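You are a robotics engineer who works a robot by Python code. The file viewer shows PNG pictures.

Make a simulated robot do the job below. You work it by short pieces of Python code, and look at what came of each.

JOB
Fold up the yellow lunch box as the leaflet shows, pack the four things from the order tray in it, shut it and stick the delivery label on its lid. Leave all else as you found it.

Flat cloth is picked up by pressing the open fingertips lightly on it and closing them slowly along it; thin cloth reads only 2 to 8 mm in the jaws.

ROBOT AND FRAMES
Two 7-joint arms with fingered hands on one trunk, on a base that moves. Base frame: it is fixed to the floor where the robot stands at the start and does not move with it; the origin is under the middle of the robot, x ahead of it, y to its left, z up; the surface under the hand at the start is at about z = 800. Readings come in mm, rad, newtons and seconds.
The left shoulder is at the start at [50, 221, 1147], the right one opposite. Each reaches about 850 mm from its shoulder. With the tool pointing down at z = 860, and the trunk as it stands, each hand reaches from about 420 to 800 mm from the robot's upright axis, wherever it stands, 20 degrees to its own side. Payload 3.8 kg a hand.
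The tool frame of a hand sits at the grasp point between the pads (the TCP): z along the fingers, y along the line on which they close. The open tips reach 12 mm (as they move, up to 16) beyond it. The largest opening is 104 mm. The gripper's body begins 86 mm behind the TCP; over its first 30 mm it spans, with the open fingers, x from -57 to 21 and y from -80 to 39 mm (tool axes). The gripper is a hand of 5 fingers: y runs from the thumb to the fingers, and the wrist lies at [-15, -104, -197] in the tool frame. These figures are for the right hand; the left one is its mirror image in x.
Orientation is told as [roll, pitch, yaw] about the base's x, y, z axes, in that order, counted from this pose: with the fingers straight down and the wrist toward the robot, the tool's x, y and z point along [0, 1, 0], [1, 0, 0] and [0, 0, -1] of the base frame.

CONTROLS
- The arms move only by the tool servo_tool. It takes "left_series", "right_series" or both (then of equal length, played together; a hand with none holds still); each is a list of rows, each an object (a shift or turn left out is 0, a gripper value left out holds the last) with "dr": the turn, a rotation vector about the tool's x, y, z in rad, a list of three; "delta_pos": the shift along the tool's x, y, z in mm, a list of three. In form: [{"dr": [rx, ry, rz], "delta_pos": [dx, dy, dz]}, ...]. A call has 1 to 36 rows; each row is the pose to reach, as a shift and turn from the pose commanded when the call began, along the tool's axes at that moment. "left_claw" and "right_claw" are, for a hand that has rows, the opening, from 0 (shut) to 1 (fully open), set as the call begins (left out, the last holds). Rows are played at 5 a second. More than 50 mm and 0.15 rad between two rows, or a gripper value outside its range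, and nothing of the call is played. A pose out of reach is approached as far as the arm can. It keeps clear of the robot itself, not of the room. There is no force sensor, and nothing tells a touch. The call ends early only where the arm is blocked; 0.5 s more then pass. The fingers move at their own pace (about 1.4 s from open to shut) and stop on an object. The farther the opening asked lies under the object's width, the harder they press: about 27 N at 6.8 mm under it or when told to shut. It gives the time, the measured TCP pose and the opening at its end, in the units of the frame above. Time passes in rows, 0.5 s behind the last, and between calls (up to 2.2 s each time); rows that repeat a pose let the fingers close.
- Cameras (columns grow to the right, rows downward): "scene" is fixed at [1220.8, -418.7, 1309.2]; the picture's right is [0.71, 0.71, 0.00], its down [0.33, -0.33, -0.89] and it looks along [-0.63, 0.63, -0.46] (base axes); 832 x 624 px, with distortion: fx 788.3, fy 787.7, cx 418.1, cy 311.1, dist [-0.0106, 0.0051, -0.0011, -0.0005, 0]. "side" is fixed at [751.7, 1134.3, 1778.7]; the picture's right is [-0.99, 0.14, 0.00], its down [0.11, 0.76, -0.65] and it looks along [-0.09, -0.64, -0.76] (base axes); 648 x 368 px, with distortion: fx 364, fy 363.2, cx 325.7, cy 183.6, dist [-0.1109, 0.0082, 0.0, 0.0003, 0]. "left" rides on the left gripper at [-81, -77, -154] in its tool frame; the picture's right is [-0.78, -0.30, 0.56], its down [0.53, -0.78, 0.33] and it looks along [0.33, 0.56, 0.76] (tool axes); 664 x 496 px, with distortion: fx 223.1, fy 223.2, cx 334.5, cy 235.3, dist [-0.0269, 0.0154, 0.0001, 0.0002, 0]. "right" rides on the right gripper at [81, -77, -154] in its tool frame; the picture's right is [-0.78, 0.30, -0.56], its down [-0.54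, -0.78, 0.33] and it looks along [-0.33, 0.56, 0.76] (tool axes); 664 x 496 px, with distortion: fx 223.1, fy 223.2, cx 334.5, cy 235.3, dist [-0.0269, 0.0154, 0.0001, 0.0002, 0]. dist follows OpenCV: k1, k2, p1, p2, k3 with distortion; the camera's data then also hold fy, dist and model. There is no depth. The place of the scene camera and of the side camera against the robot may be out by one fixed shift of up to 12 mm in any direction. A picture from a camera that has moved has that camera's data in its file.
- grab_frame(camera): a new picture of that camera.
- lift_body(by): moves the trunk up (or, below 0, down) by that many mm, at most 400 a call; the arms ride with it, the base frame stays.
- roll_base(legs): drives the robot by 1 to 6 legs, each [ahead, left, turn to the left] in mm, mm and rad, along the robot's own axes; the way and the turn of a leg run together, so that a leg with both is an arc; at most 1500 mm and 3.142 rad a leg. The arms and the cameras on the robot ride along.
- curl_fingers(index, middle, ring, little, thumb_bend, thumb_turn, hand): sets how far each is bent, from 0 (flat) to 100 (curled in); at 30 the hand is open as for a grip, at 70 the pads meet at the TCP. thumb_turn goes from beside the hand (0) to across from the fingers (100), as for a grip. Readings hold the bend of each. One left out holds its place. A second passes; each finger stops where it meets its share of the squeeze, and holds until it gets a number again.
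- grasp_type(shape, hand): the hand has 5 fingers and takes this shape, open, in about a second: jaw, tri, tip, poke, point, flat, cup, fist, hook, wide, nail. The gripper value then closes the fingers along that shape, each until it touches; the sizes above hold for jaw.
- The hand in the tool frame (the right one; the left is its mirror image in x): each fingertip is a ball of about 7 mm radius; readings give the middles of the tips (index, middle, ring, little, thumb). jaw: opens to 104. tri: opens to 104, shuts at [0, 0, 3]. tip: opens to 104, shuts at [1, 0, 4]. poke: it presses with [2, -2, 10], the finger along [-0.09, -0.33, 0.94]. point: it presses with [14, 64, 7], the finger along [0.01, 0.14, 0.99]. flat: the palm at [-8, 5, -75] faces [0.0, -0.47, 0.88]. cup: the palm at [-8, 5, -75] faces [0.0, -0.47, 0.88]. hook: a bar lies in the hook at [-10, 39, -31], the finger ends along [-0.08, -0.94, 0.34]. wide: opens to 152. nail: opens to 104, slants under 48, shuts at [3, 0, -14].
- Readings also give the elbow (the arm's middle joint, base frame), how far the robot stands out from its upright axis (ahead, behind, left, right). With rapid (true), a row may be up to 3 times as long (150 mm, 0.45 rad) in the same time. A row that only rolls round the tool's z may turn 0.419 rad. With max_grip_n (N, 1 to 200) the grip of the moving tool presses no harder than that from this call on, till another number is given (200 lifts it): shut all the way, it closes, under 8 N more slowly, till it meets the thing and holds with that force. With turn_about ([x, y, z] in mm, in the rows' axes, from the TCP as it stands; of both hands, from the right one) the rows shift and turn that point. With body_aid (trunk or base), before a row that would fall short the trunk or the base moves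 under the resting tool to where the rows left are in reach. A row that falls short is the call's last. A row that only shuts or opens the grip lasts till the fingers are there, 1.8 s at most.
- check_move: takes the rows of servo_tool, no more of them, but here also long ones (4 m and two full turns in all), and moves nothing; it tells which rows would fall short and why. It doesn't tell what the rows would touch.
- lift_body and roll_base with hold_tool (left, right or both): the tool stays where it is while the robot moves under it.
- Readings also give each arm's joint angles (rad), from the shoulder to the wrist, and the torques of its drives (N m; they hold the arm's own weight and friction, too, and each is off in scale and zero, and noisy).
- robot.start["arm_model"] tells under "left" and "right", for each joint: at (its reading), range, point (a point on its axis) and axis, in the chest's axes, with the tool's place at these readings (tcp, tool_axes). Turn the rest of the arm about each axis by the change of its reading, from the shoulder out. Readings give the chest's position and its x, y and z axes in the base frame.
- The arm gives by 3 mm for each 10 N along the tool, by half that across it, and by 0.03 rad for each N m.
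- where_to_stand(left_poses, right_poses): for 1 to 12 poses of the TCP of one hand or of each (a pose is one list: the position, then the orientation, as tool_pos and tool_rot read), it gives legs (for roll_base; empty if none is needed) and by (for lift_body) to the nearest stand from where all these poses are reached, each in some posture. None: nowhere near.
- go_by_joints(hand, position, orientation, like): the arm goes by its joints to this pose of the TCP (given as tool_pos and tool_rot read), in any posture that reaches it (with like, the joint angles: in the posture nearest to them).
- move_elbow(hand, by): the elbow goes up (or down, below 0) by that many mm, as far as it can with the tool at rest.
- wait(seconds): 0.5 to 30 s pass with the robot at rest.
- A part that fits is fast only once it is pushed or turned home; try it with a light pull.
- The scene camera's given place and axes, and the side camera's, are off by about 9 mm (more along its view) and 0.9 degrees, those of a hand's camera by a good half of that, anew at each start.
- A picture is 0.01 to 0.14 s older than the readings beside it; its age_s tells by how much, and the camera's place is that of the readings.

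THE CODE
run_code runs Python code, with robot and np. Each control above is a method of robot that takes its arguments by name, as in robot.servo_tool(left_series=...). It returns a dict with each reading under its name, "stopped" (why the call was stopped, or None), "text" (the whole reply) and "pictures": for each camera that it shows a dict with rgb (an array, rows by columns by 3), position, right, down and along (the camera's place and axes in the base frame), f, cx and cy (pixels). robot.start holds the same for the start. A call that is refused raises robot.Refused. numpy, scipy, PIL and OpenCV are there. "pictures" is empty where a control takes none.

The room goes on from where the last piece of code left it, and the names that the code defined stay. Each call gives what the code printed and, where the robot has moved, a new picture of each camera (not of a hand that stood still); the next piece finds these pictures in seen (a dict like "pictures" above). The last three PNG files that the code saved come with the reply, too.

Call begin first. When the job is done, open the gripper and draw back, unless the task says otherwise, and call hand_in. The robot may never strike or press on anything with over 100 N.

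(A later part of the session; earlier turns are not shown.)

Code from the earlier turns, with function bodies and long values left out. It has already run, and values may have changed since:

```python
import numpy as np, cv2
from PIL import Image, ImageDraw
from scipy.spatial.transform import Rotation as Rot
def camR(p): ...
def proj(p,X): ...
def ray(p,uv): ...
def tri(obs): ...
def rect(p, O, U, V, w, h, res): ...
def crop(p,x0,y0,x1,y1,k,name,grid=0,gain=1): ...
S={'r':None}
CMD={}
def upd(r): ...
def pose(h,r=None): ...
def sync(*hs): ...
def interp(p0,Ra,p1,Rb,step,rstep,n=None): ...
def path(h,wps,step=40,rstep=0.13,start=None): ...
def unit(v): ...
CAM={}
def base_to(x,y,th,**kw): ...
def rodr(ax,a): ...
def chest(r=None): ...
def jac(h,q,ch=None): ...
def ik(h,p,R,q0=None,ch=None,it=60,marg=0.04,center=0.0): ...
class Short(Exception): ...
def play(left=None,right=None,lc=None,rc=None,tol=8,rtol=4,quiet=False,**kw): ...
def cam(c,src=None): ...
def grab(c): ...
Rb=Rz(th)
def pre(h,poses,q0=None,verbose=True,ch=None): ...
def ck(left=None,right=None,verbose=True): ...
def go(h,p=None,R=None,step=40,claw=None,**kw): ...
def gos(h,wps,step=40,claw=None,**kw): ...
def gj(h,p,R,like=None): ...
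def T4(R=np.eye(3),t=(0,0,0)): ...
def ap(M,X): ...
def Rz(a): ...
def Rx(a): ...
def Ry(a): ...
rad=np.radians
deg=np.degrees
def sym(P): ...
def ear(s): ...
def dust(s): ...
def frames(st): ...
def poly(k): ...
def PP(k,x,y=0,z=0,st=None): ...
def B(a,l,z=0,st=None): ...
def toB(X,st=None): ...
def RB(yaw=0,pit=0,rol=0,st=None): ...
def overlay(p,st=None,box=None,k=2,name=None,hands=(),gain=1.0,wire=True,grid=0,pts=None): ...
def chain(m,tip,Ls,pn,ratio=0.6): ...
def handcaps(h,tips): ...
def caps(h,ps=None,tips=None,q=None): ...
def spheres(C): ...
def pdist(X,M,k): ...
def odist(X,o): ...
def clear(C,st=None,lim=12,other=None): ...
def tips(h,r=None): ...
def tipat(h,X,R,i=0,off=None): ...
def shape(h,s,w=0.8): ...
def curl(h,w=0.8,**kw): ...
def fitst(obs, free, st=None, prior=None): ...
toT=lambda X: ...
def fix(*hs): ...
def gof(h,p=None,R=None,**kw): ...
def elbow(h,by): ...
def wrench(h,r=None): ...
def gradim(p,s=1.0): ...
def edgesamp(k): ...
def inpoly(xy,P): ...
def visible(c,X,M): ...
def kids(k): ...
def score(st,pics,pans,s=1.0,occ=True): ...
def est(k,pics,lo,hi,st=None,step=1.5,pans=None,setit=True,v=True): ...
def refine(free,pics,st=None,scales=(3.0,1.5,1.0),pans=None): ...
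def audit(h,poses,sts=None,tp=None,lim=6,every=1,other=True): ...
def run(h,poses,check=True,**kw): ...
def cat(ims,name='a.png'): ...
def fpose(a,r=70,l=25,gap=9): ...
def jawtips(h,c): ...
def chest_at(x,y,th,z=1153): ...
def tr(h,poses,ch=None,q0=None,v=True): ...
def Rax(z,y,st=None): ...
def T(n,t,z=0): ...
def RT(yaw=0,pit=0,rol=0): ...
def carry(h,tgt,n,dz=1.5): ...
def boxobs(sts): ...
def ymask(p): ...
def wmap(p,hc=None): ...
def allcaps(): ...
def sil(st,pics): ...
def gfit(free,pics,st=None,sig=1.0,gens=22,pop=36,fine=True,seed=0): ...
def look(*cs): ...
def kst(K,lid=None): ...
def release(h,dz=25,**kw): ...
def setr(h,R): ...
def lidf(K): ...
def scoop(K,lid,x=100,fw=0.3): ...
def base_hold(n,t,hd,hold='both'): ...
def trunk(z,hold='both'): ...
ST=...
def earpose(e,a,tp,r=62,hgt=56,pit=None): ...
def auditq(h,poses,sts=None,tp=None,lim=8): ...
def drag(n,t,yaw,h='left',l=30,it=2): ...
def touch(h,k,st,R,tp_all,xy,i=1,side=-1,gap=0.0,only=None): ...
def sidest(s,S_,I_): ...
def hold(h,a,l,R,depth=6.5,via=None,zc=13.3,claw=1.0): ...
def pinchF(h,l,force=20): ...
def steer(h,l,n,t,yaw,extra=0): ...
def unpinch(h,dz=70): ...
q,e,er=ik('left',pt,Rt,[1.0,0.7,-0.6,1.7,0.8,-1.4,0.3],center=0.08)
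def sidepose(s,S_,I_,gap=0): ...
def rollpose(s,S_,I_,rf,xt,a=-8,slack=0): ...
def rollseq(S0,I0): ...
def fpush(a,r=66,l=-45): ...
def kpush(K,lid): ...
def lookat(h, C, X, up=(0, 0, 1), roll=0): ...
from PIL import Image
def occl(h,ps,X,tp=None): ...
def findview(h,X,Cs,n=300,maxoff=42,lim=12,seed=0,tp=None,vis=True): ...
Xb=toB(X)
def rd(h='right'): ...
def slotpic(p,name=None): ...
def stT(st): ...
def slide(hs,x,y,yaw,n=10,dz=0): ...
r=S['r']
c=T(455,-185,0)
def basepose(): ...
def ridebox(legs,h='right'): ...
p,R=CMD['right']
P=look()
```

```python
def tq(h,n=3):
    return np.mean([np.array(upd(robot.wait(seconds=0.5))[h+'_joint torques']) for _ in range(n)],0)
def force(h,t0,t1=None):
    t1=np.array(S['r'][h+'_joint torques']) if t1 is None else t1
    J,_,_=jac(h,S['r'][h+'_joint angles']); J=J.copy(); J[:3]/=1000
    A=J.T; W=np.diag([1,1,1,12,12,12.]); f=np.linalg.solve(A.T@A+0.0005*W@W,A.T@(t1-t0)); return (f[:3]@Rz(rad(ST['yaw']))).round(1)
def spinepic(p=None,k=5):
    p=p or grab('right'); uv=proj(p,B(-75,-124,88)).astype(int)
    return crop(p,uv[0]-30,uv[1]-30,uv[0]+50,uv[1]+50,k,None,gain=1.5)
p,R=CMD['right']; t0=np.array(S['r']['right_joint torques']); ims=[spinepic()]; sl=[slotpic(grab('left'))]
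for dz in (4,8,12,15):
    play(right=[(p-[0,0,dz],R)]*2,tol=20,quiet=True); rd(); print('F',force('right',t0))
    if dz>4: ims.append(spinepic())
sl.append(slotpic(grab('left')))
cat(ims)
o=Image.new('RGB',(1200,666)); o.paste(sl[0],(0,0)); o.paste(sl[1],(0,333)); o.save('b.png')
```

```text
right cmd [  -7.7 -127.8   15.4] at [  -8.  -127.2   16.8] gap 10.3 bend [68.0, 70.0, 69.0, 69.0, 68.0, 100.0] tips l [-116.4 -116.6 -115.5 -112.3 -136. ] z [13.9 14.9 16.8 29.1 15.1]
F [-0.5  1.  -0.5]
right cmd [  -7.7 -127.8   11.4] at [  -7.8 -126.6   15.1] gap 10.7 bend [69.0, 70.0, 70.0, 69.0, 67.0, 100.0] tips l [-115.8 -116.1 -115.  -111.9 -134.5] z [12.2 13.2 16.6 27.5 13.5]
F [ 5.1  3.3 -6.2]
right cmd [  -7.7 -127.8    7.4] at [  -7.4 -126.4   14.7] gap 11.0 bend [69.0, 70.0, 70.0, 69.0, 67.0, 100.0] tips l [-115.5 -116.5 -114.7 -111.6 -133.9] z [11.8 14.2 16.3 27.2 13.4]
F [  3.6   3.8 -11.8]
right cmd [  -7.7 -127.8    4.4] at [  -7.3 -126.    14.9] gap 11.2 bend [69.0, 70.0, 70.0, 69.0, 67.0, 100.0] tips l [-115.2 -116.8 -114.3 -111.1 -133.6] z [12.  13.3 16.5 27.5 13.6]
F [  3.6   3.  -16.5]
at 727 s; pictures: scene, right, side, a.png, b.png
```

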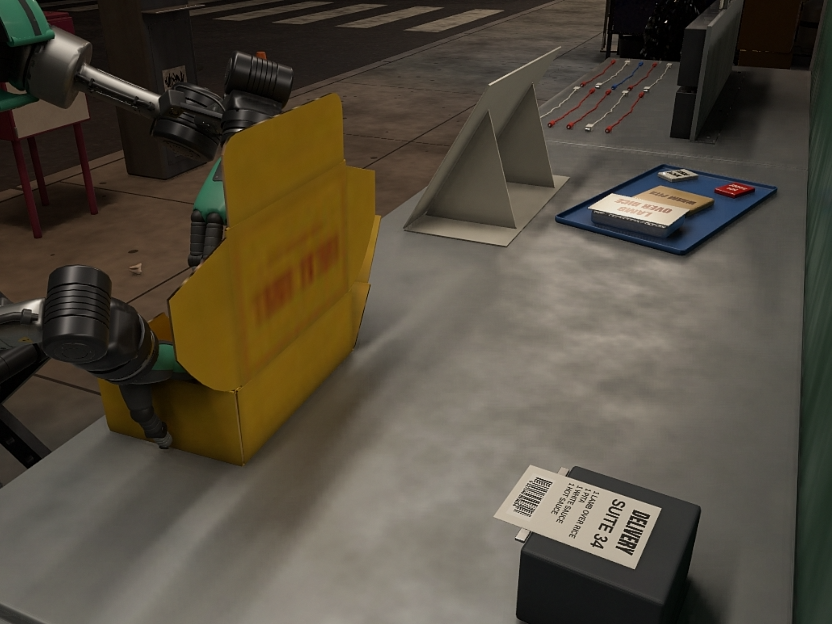

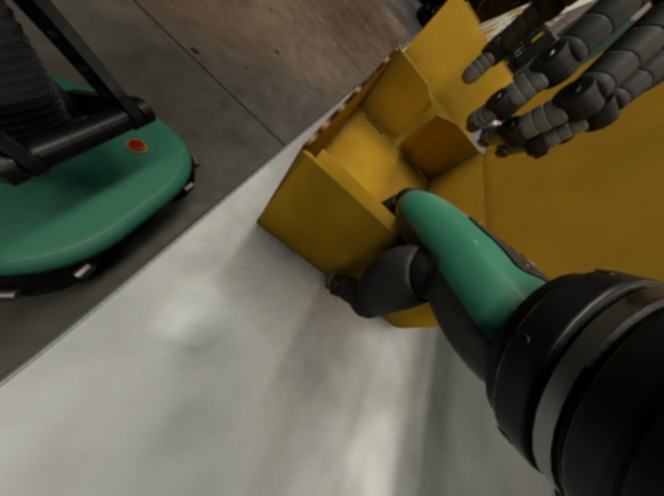

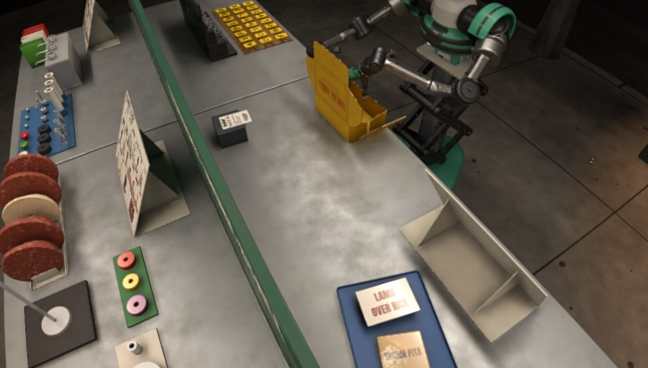

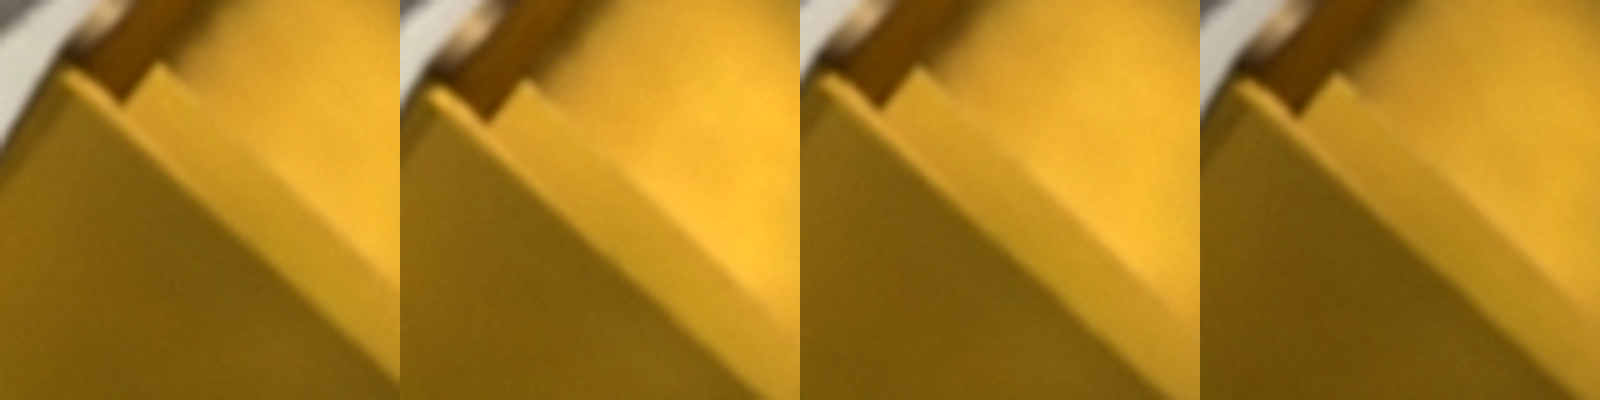

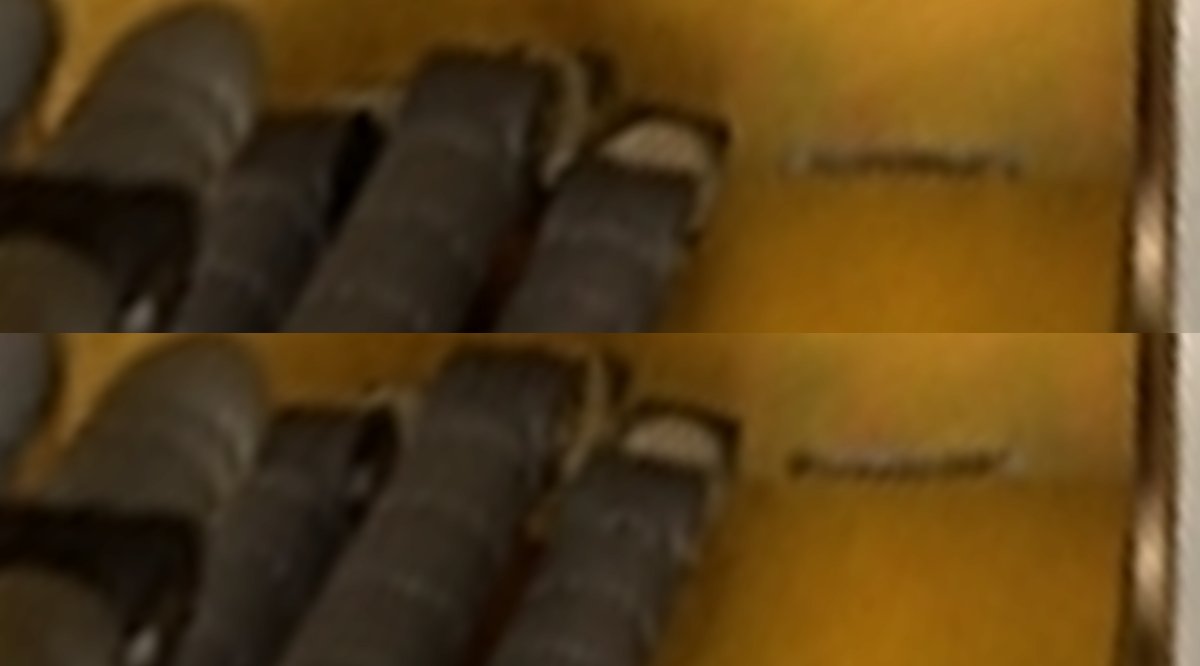

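```python
play(right=[(p+[0,0,-1],R)]*2,quiet=True); rd()
X=B(-70,-122,55)
Cs=[B(a,l,z) for a in (-130,-110,-90,-70) for l in (-90,-70,-50,-30) for z in (125,140,155)]
V1=findview('left',X,Cs,n=2500,maxoff=46,lim=8)
```

```text
right cmd [  -7.7 -127.8   18.4] at [  -7.2 -127.1   19.7] gap 10.8 bend [69.0, 70.0, 70.0, 69.0, 67.0, 100.0] tips l [-116.3 -116.4 -115.4 -112.2 -134.7] z [16.8 18.7 21.1 32.  18.4]
137 C [-90. -70. 125.] tcp [-144.2 -234.    41.4] off 39 q [ 1.1  0.  -1.2  1.4  1.4 -1.3 -2.5]
148 C [-70. -50. 125.] tcp [-168.8 -175.    18. ] off 42 q [ 1.2 -0.1 -1.2  1.1  1.5 -1.7 -2.5]
148 C [-110.  -50.  125.] tcp [-136.1 -221.3   42.5] off 42 q [ 1.1  0.  -1.2  1.4  1.4 -1.3 -2.2]
158 C [-130.  -70.  155.] tcp [ -70.5 -233.4   73.8] off 30 q [ 1.3  0.  -1.4  1.6  0.8 -1.  -1.8]
158 C [-90. -50. 140.] tcp [ -97.5 -231.2   77.1] off 27 q [ 1.1  0.2 -1.3  1.6  1.2 -1.  -2.4]
at 728 s; pictures: scene, right, side
```

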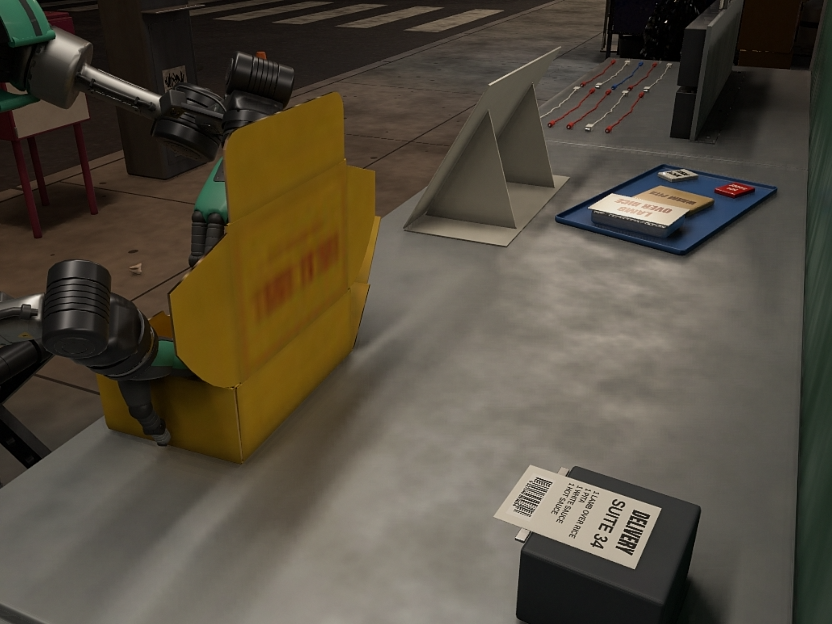

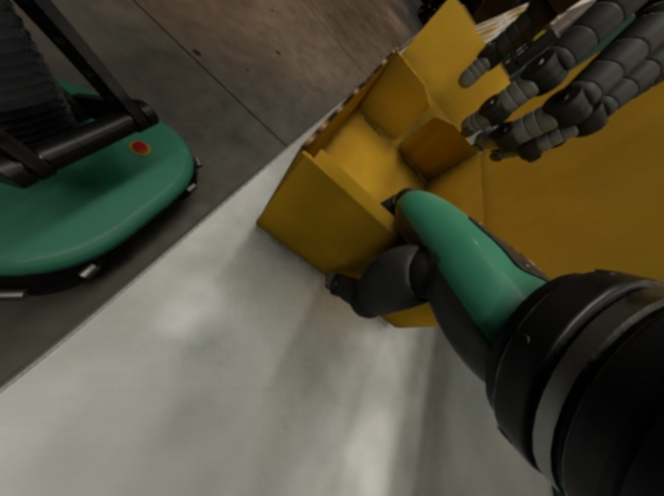

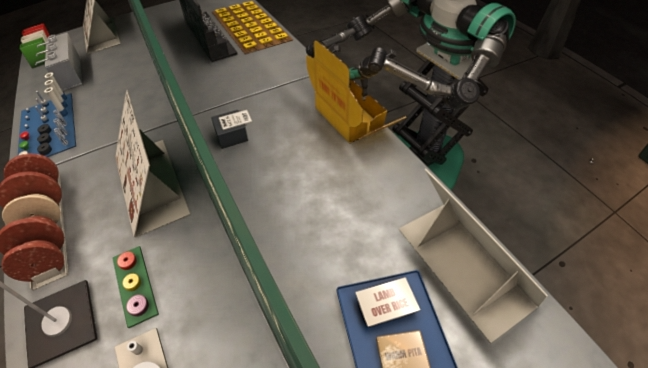

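```python
def pathok(h,poses,lim,oc,tp=None,olim=18):
    for ps in poses:
        c=clear(caps(h,ps,tp),None,lim,oc)
        for k,v in c.items():
            if v[0]<(olim if k=='other' else lim): return False
    return True
def plan(h,goal,lim=7,n=300,seed=0,tp=None,spread=90,olim=18):
    rng=np.random.default_rng(seed); o='left' if h=='right' else 'right'; oc=caps(o,q=S['r'][o+'_joint angles']); st=CMD[h]
    seg=lambda a,b:interp(a[0],a[1],b[0],b[1],12,0.07)
    if pathok(h,seg(st,goal),lim,oc,tp,olim): return [goal]
    A=[];Bk=[]; rv=Rot.from_matrix(st[1].T@goal[1]).as_rotvec()
    for i in range(n):
        f=rng.random(); v=(st[0]+(goal[0]-st[0])*f+rng.normal(0,spread,3)*[1,1,0.6]+[0,0,50],st[1]@Rot.from_rotvec(rv*np.clip(f+rng.normal(0,.3),0,1)+rng.normal(0,0.08,3)).as_matrix())
        if not pathok(h,[v],lim+4,oc,tp,olim): continue
        if ik(h,*v,marg=0.1)[1]>1: continue
        a=pathok(h,seg(st,v),lim,oc,tp,olim); b=pathok(h,seg(v,goal)[::-1],lim,oc,tp,olim)
        if a and b: return [v,goal]
        if a:
            for w in Bk[-4:]:
                if pathok(h,seg(v,w),lim,oc,tp,olim): return [v,w,goal]
            A.append(v)
        if b:
            for w in A[-4:]:
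                if pathok(h,seg(w,v),lim,oc,tp,olim): return [w,v,goal]
            Bk.append(v)
    print('no plan',len(A),len(Bk))
home_l=CMD['left']
for j in (1,0,2):
    wp=plan('left',V1[j][1],lim=6)
    if wp:
        print(j,[toB(w[0]) for w in wp]); print(clear(caps('left',V1[j][1],q=V1[j][2]),None,20,caps('right',q=S['r']['right_joint angles']))); pre('left',path('left',wp)); break
```

```text
1 [array([-224.4,  -93.4,  124.2]), array([-168.8, -175. ,   18. ])]
{'table': (18.9, 'thumb3')}
left worst [0.01, 0.0, 22.0] q end [1.31, -0.04, -1.41, 1.14, 1.78, -1.56, -2.51]
at 728 s; pictures: none, as the robot has not moved
```

```python
VP=wp
play(left=path('left',wp,30,0.11))
pl=grab('left')
uv=proj(pl,B(-75,-124,88)).astype(int); print(uv)
a=crop(pl,max(0,uv[0]-50),max(0,uv[1]-50),uv[0]+50,uv[1]+50,8,None,gain=1.4)
uv=proj(pl,B(-48,-121,3)).astype(int); print(uv)
b=crop(pl,max(0,uv[0]-50),max(0,uv[1]-50),uv[0]+50,uv[1]+50,8,None,gain=1.6)
cat([a,b])
```

```text
left at [ 417.2 -231.7  818.4] err [-1.   2.2  0.4] rot [-0.1  0.1 -0.2] gap 72.8 t 734.4
[364 421]
[549 366]
at 734 s; pictures: scene, left, side, a.png
```

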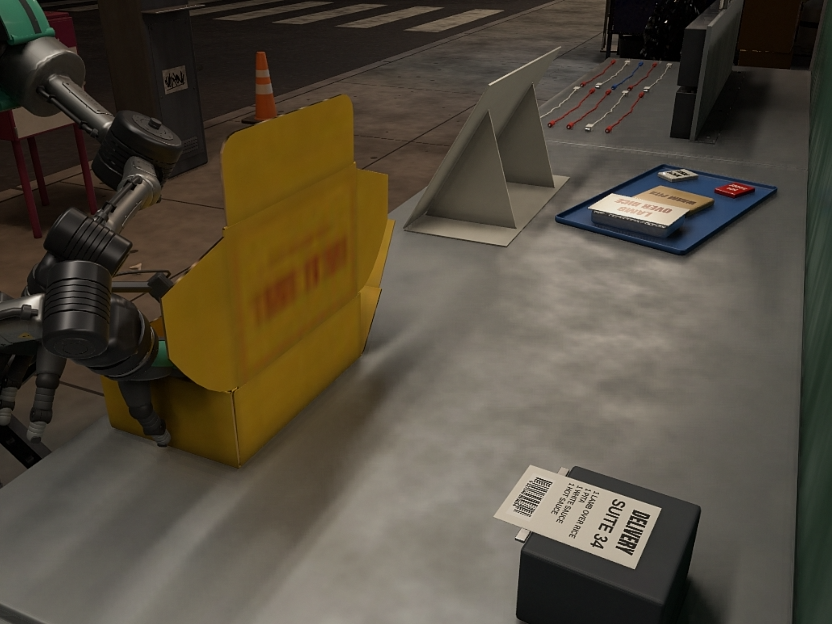

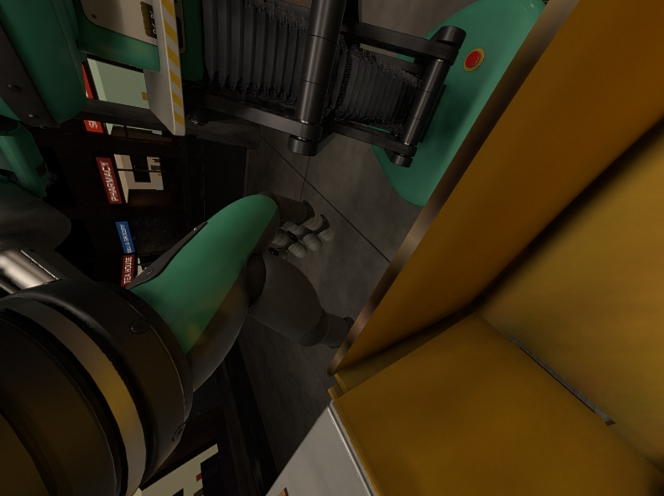

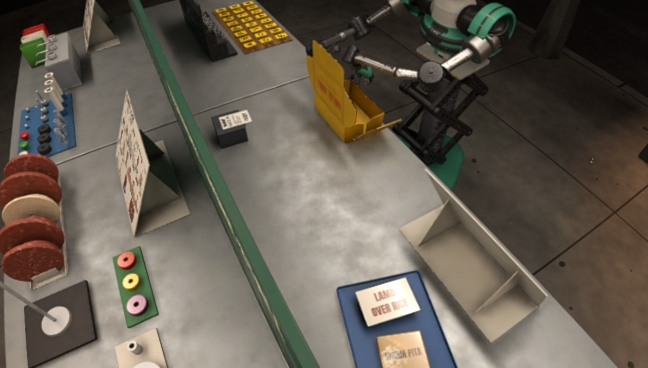

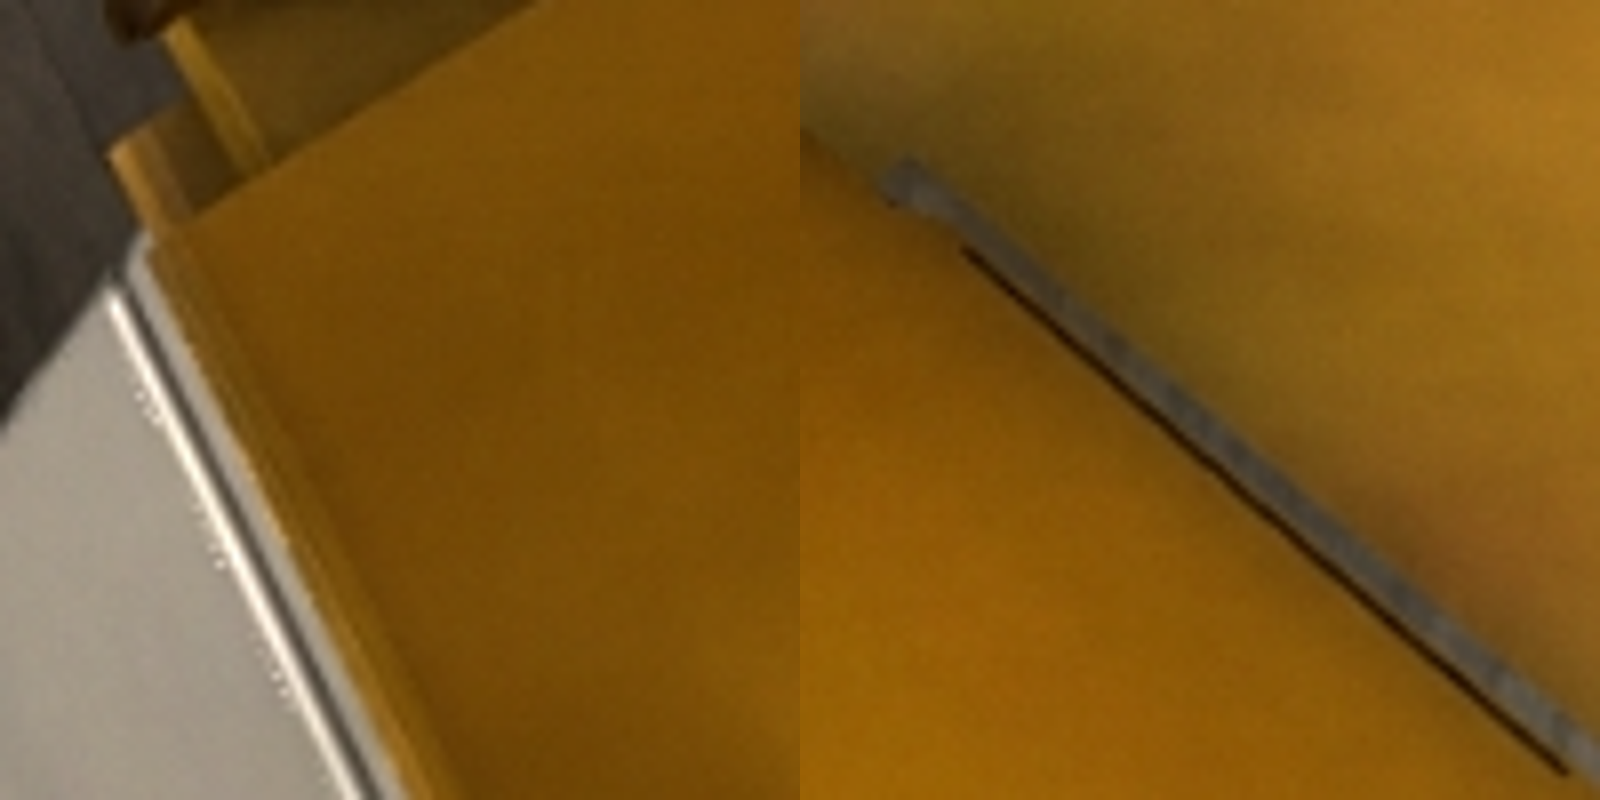

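```python
P=look(); gfit(['x','y','yaw'],P,sig=1.0,gens=12,fine=False); refine(['x','y','yaw','F','K','lid','SL','DR'],P,scales=(1.5,1.0))
PA=P[2]
p,R=CMD['left']; C=p+R@CAM['left'][0]; print(toB(C))
best=None
for yw in (0,15,25,35,45):
  for Cn in ([-120,-85,118],[-125,-70,118],[-115,-70,122],[-130,-95,120]):
    R2=Rz(rad(yw))@R; g=(B(*Cn)-R2@CAM['left'][0],R2)
    dc=CAM['left'][1]@(R2.T@unit(B(-81,-124,88)-B(*Cn)))
    c=clear(caps('left',g),None,10,caps('right',q=S['r']['right_joint angles']))
    print(yw,Cn,'uv',(223*dc[:2]/dc[2]).round(),c,round(ik('left',*g,marg=0.08)[1],1),round(occl('left',g,B(-81,-124,88))))
```

```text
gfit {'x': 499.6, 'y': -6.9, 'yaw': 18.2}
fit {'x': 509.1, 'y': -3.9, 'yaw': 19.9, 'F': 86.8, 'K': 88.8, 'lid': 1.0, 'SL': 51.0, 'DR': 2.4} score 388
[-74.  -53.8 125. ]
0 [-120, -85, 118] uv [448. 695.] {'other': (28.3, 'wrist', 'cam')} 0.1 55
0 [-125, -70, 118] uv [319. 677.] {} 0.1 55
0 [-115, -70, 122] uv [216. 441.] {} 0.0 55
0 [-130, -95, 120] uv [1544. 1776.] {'other': (26.6, 'wrist', 'cam')} 0.1 55
15 [-120, -85, 118] uv [194. 406.] {'other': (17.3, 'wrist', 'cam')} 0.1 55
15 [-125, -70, 118] uv [124. 394.] {'other': (32.5, 'wrist', 'cam')} 0.1 55
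15 [-115, -70, 122] uv [ 99. 289.] {'other': (27.2, 'wrist', 'cam')} 0.1 55
15 [-130, -95, 120] uv [426. 652.] {'other': (15.5, 'wrist', 'cam')} 0.2 55
25 [-120, -85, 118] uv [117. 308.] {'table': (8.7, 'thumb3'), 'other': (9.6, 'wrist', 'cam')} 0.0 55
25 [-125, -70, 118] uv [ 63. 296.] {'table': (8.7, 'thumb3'), 'other': (24.7, 'wrist', 'cam')} 0.0 51
25 [-115, -70, 122] uv [ 55. 223.] {'other': (18.7, 'wrist', 'cam')} 0.0 51
25 [-130, -95, 120] uv [244. 453.] {'other': (7.6, 'wrist', 'cam')} 0.0 55
35 [-120, -85, 118] uv [ 68. 238.] {'table': (8.7, 'thumb3'), 'other': (2.7, 'wrist', 'cam')} 0.0 52
35 [-125, -70, 118] uv [ 25. 226.] {'table': (8.7, 'thumb3'), 'other': (17.2, 'wrist', 'cam')} 0.0 46
35 [-115, -70, 122] uv [ 25. 172.] {'other': (11.5, 'wrist', 'cam')} 0.0 44
35 [-130, -95, 120] uv [148. 339.] {'other': (-0.2, 'wrist', 'cam')} 0.1 55
45 [-120, -85, 118] uv [ 35. 183.] {'table': (7.0, 'middle3'), 'other': (-1.4, 'wrist', 'cam')} 0.2 48
45 [-125, -70, 118] uv [ -2. 172.] {'table': (8.7, 'thumb3'), 'other': (13.2, 'wrist', 'cam')} 0.0 38
45 [-115, -70, 122] uv [  4. 128.] {'table': (4.6, 'middle3'), 'other': (9.1, 'wrist', 'cam')} 0.2 36
45 [-130, -95, 120] uv [ 90. 261.] {'other': (-6.3, 'wrist', 'cam')} 0.0 55
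at 734 s; pictures: none, as the robot has not moved
```

```python
VW=[PA]
for yw,Cn in ((25,[-115,-55,122]),(10,[-80,-10,122])):
    R2=Rz(rad(yw))@R; g=(B(*Cn)-R2@CAM['left'][0]+[0,0,3],R2)
    wp=plan('left',g,lim=5,n=60); print(len(wp or []))
    if wp:
        play(left=path('left',wp,20,0.08)); VW.append(grab('left'))
ims=[]
for pl in VW[1:]:
    uv=proj(pl,B(-78,-124,88)).astype(int); print(uv)
    ims.append(crop(pl,max(0,uv[0]-35),max(0,uv[1]-35),uv[0]+35,min(496,uv[1]+35),11,None,gain=1.5,grid=10))
cat(ims)
```

```text
1
left at [ 447.8 -250.   819.2] err [-1.2  1.3  1.2] rot [ 0.   0.3 -0.1] gap 72.8 t 735.9
no plan 21 0
0
[366 437]
at 736 s; pictures: scene, left, side, a.png
```

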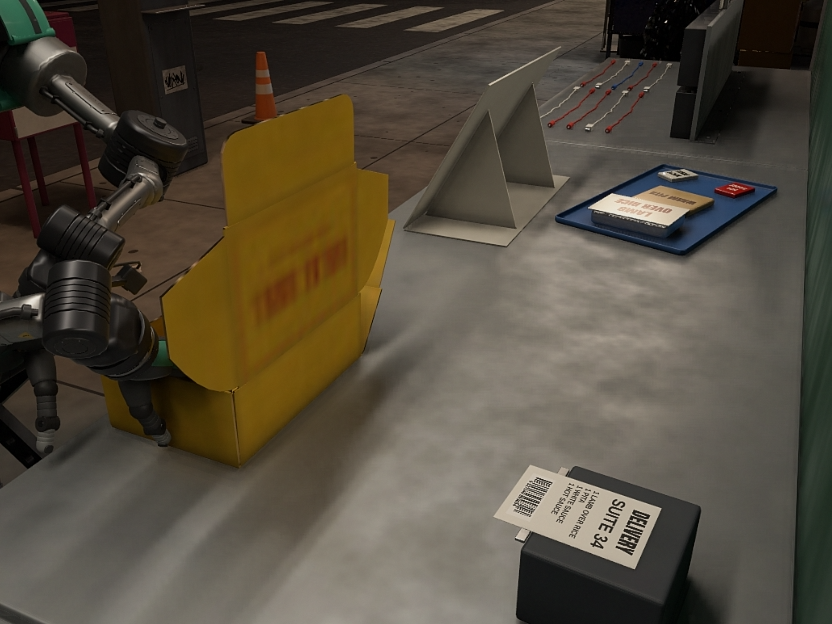

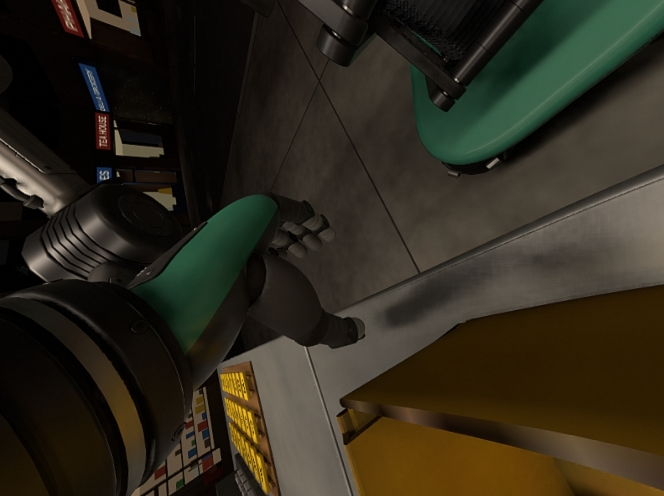

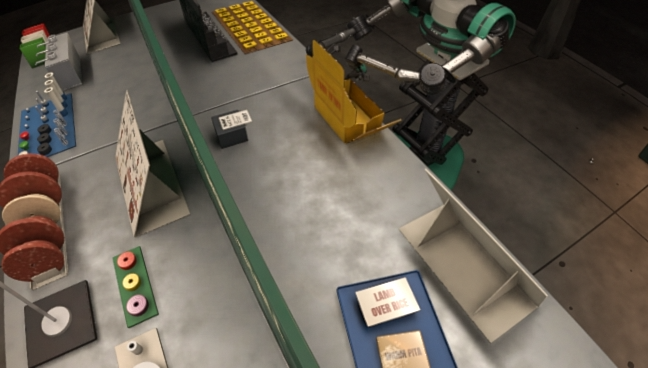

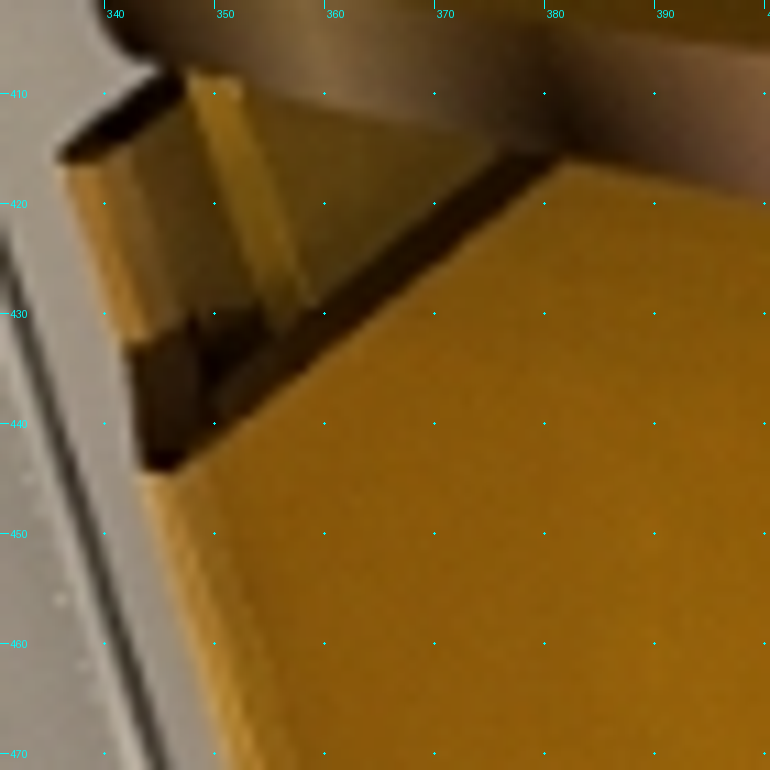

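```python
pl=VW[1]
X,e=tri([(VW[0],(364-50+150/8,421-50+250/8)),(pl,(344,444.5))]); print(toB(X),e)
Xb=toB(X); Rb=Rz(rad(ST['yaw']))
def prof(pl,a,l0,z0,name='a.png'):
    im=rect(pl,B(a,l0+14,z0+8),Rb@[0,-1,0],[0,0,-1],32,26,0.035); im=Image.fromarray((255*(im/255.)**0.5).astype(np.uint8)); d=ImageDraw.Draw(im)
    for i in range(0,32,2):
        for j in range(0,26,2): d.point([(i/0.035,j/0.035),(i/0.035+1,j/0.035)],fill=(0,255,255))
    im.save(name)
prof(pl,Xb[0],Xb[1],Xb[2])
```

```text
Traceback (most recent call last):
  File "code111", line 2, in <module>
    X,e=tri([(VW[0],(364-50+150/8,421-50+250/8)),(pl,(344,444.5))]); print(toB(X),e)
        ~~~^^^^^^^^^^^^^^^^^^^^^^^^^^^^^^^^^^^^^^^^^^^^^^^^^^^^^^^^
TypeError: 'int' object is not callable
at 736 s; pictures: none, as the robot has not moved
```

```python
def tri(obs):
    A=np.zeros((3,3));b=np.zeros(3);L=[]
    for p,uv in obs:
        d=ray(p,uv)[0]; M=np.eye(3)-np.outer(d,d); A+=M;b+=M@p['position'];L.append((M,p['position']))
    X=np.linalg.solve(A,b)
    return X,[round(float(np.linalg.norm(M@(X-c))),1) for M,c in L]
X,e=tri([(VW[0],(364-50+150/8,421-50+250/8)),(pl,(344,444.5))]); print(toB(X),e)
Xb=toB(X); Rb=Rz(rad(ST['yaw']))
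def prof(pl,a,l0,z0,name='a.png'):
    im=rect(pl,B(a,l0+14,z0+8),Rb@[0,-1,0],[0,0,-1],32,26,0.035); im=Image.fromarray((255*(im/255.)**0.5).astype(np.uint8)); d=ImageDraw.Draw(im)
    for i in range(0,32,2):
        for j in range(0,26,2): d.point([(i/0.035,j/0.035),(i/0.035+1,j/0.035)],fill=(0,255,255))
    im.save(name)
prof(pl,Xb[0],Xb[1],Xb[2])
```

```text
Traceback (most recent call last):
  File "code112", line 7, in <module>
    X,e=tri([(VW[0],(364-50+150/8,421-50+250/8)),(pl,(344,444.5))]); print(toB(X),e)
        ~~~^^^^^^^^^^^^^^^^^^^^^^^^^^^^^^^^^^^^^^^^^^^^^^^^^^^^^^^^
  File "code112", line 4, in tri
    d=ray(p,uv)[0]; M=np.eye(3)-np.outer(d,d); A+=M;b+=M@p['position'];L.append((M,p['position']))
      ~~~^^^^^^
TypeError: 'int' object is not callable
at 736 s; pictures: none, as the robot has not moved
```

```python
def ray(p,uv):
    uv=np.asarray(uv,float).reshape(-1,1,2); Km=np.array([[p['f'],0,p['cx']],[0,p.get('fy',p['f']),p['cy']],[0,0,1.]])
    n=cv2.undistortPointsIter(uv,Km,np.asarray(p['dist'],float),None,None,(cv2.TERM_CRITERIA_COUNT|cv2.TERM_CRITERIA_EPS,50,1e-9)).reshape(-1,2)
    d=np.c_[n,np.ones(len(n))]@camR(p)
    return d/np.linalg.norm(d,axis=1,keepdims=True)
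X,e=tri([(VW[0],(364-50+150/8,421-50+250/8)),(pl,(344,444.5))]); print(toB(X),e)
Xb=toB(X); Rb=Rz(rad(ST['yaw']))
def prof(pl,a,l0,z0,name='a.png'):
    im=rect(pl,B(a,l0+14,z0+8),Rb@[0,-1,0],[0,0,-1],32,26,0.035); im=Image.fromarray((255*(im/255.)**0.5).astype(np.uint8)); d=ImageDraw.Draw(im)
    for i in range(0,32,2):
        for j in range(0,26,2): d.point([(i/0.035,j/0.035),(i/0.035+1,j/0.035)],fill=(0,255,255))
    im.save(name)
prof(pl,Xb[0],Xb[1],Xb[2])
```

```text
[ -81.4 -121.9   96.4] [0.2, 0.2]
at 736 s; pictures: a.png
```

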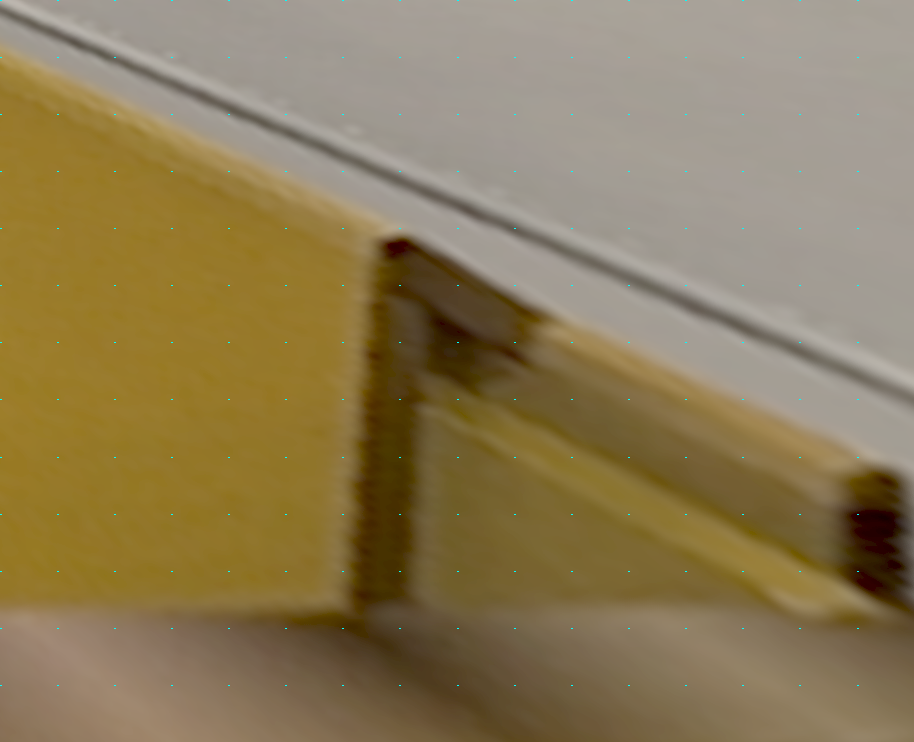

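```python
def Ra_(d): return rodr(Rz(rad(ST['yaw']))@np.array([1.,0,0]),rad(d))
p,R=CMD['right']; print(toB(p),(Rz(rad(-ST['yaw']))@R).round(2))
R2=Ra_(20)@RB(90); p2=p.copy(); p2[2]=833
s=interp(p,R,p2,R2,5,0.05)
oc=caps('left',q=S['r']['left_joint angles'])
print(clear(caps('right',s[-1]),None,6,oc)); print(clear(caps('right',(p2-[0,0,12],R2)),None,6,oc))
pre('right',s)
play(right=s,rc=0.12); rd()
play(right=[CMD['right']]*3,rc=0.0); rd()
t0=np.array(S['r']['right_joint torques'])
for dz in (4,8,12,16):
    play(right=[(p2-[0,0,dz],R2)]*2,tol=20,quiet=True); rd(); print('F',force('right',t0))
pl=grab('left'); prof(pl,Xb[0],Xb[1],Xb[2])
```

```text
[  -6.4 -126.9   18.4] [[-1.  -0.2  0. ]
 [-0.2  1.   0. ]
 [ 0.   0.  -1. ]]
{'FR': (-2.8, 'thumb3'), 'KR': (-8.1, 'little3'), 'SR': (-9.5, 'little2'), 'IR': (-8.1, 'little3')}
{'FR': (-2.8, 'thumb3'), 'KR': (-8.1, 'little3'), 'SR': (-9.5, 'little2'), 'IR': (-8.2, 'index1')}
right worst [0.0, 0.0, 0.0] q end [0.86, 0.61, -0.64, 1.31, 1.76, -1.29, -1.26]
right at [ 546.5 -125.2  832.3] err [ 0.3  0.2 -0.7] rot [-0.2 -0.1 -0. ] gap 11.6 t 738.0
right cmd [  -6.4 -126.9   33. ] at [  -6.  -126.8   32.3] gap 11.6 bend [67.0, 67.0, 68.0, 69.0, 67.0, 100.0] tips l [-113.4 -114.1 -117.4 -120.4 -134.2] z [33.8 33.9 36.  47.7 28.7]
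right at [ 546.3 -125.   832.2] err [ 0.1  0.4 -0.8] rot [-0.3 -0.1  0.1] gap 9.0 t 738.9
right cmd [  -6.4 -126.9   33. ] at [  -6.1 -126.5   32.2] gap 9.0 bend [68.0, 69.0, 70.0, 70.0, 68.0, 100.0] tips l [-114.4 -116.4 -120.4 -121.8 -131.9] z [33.7 33.4 34.2 46.7 28.9]
right cmd [  -6.4 -126.9   29. ] at [  -6.3 -125.8   29.1] gap 8.2 bend [67.0, 70.0, 71.0, 71.0, 68.0, 100.0] tips l [-113.7 -116.9 -120.6 -123.  -131.2] z [30.7 30.6 32.  44.  25.7]
F [-2.2  0.4 -0.2]
right cmd [  -6.4 -126.9   25. ] at [  -6.2 -127.4   26.3] gap 8.2 bend [67.0, 70.0, 71.0, 71.0, 68.0, 100.0] tips l [-115.7 -118.4 -122.  -124.5 -132.7] z [27.4 27.8 29.3 41.3 22.9]
F [-7.5 -1.4 -0.1]
right cmd [  -6.4 -126.9   21. ] at [  -6.2 -123.8   23.5] gap 8.0 bend [67.0, 69.0, 70.0, 71.0, 68.0, 100.0] tips l [-111.2 -113.  -117.4 -120.8 -129.6] z [24.9 24.1 26.4 38.6 19.2]
F [-4.7 -0.8 -1.8]
right cmd [  -6.4 -126.9   17. ] at [  -7.4 -126.2   19.5] gap 7.2 bend [68.0, 69.0, 70.0, 70.0, 68.0, 100.0] tips l [-115.2 -115.4 -119.8 -123.3 -132.2] z [20.3 20.2 22.5 34.7 15.3]
F [-5.3 -2.  -3.3]
at 741 s; pictures: scene, right, side, a.png
```

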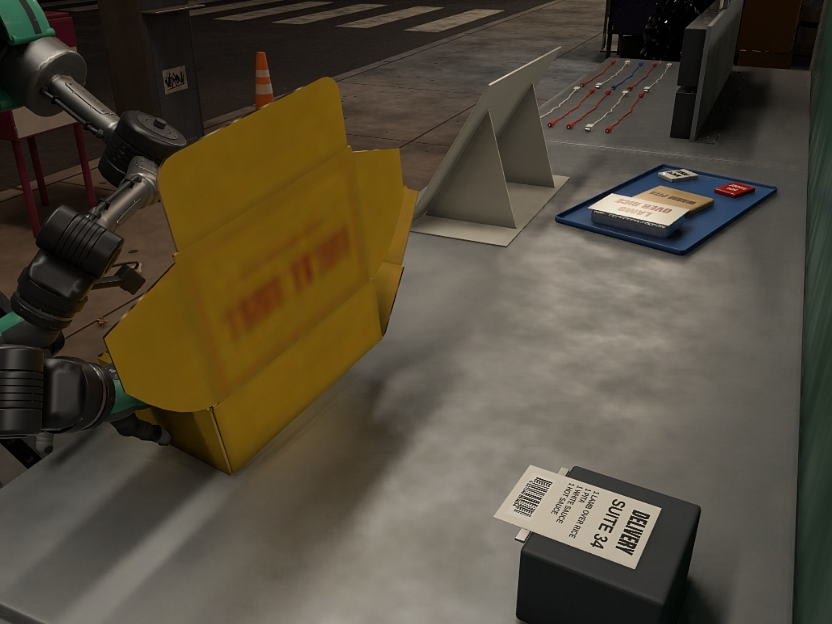

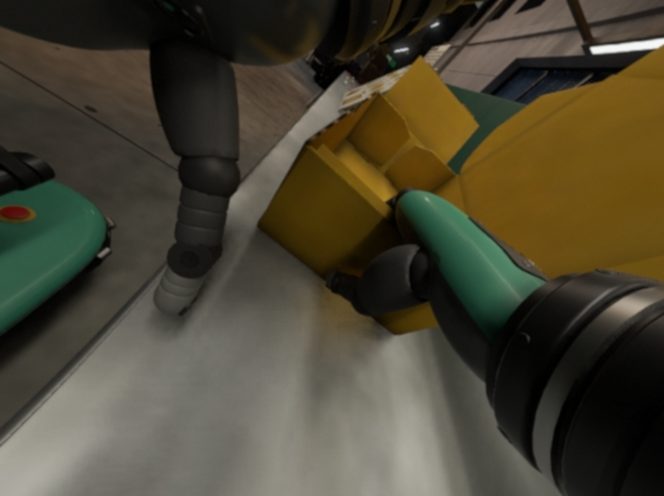

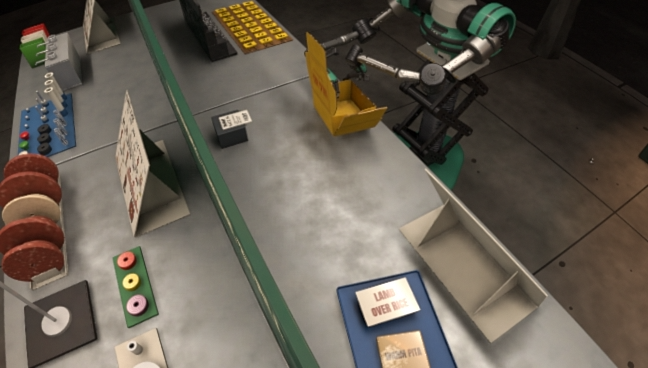

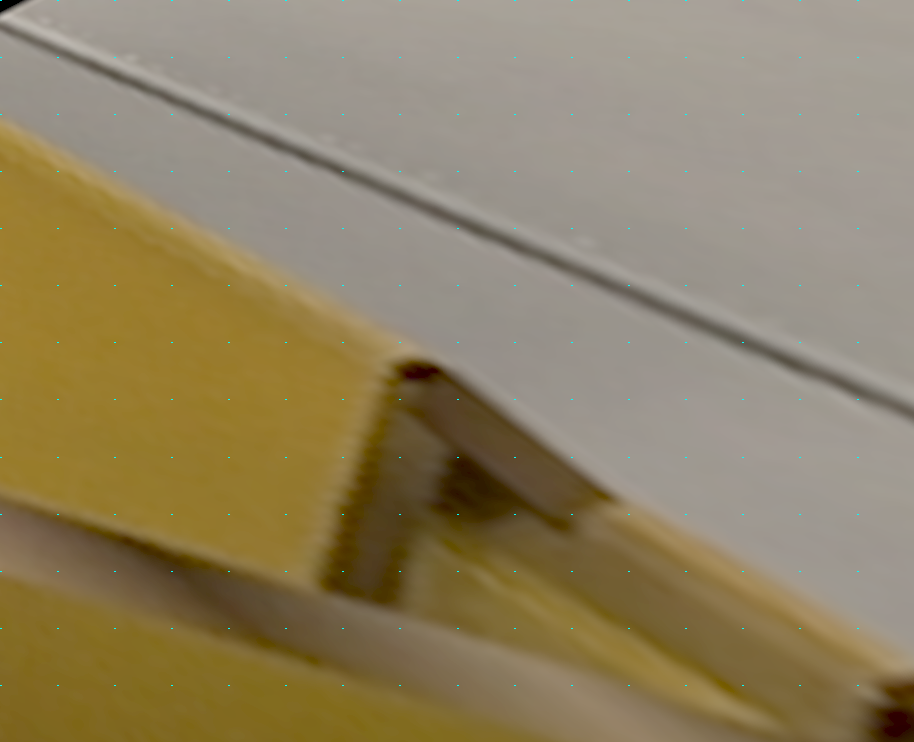

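```python
p,R=CMD['right']; p3=p.copy(); p3[2]=824
R3=Ra_(-2)@RB(90)
play(right=interp(p,R,p3,R3,5,0.05),tol=12); rd()
# left hand back the way it came
pl_,Rl=CMD['left']
wp=[(pl_+Rz(rad(ST['yaw']))@[-50,30,40],Rl),(VP[0][0]+Rz(rad(ST['yaw']))@[-20,0,20],VP[0][1]),(B(-60,20,200),RB(-85))]
ST['yaw']-=8
W=audit('left',path('left',wp,20),lim=8)
if not [k for k in W if k!='other']: play(left=path('left',wp,30,0.11))
P=look(); gfit(['x','y','yaw','roll'],P,sig=1.5,gens=16,fine=False); refine(['x','y','yaw','roll','F','K','lid','SL','DR'],P,scales=(1.5,1.0)); rd()
```

```text
right at [ 545.9 -125.   824.7] err [-0.3  0.4  0.7] rot [ 0.3 -0.2 -0. ] gap 7.0 t 743.1
right cmd [  -6.4 -126.9   24. ] at [  -6.5 -126.4   24.7] gap 7.0 bend [68.0, 69.0, 71.0, 71.0, 69.0, 100.0] tips l [-115.9 -117.9 -121.5 -118.2 -134.4] z [21.3 21.7 26.1 37.7 23.3]
audit left {'other': (19.4, 'wrist', 'cam', 0)}
left at [445.2  -4.1 999.6] err [-0.7  1.4 -0.4] rot [ 0.   0.1 -0.1] gap 72.8 t 749.7
gfit {'x': 533.0, 'y': 1.2, 'yaw': 9.8, 'roll': -0.7}
fit {'x': 532.0, 'y': 0.2, 'yaw': 9.7, 'roll': -1.1, 'F': 86.8, 'K': 89.4, 'lid': 1.0, 'SL': 52.6, 'DR': 0.8} score 580
right cmd [  -7.1 -126.2   24. ] at [  -7.2 -125.8   24.7] gap 6.3 bend [69.0, 69.0, 71.0, 71.0, 69.0, 100.0] tips l [-116.1 -115.5 -115.1 -110.4 -133.5] z [21.4 21.7 25.5 37.6 23.2]
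at 750 s; pictures: scene, right, left, side
```

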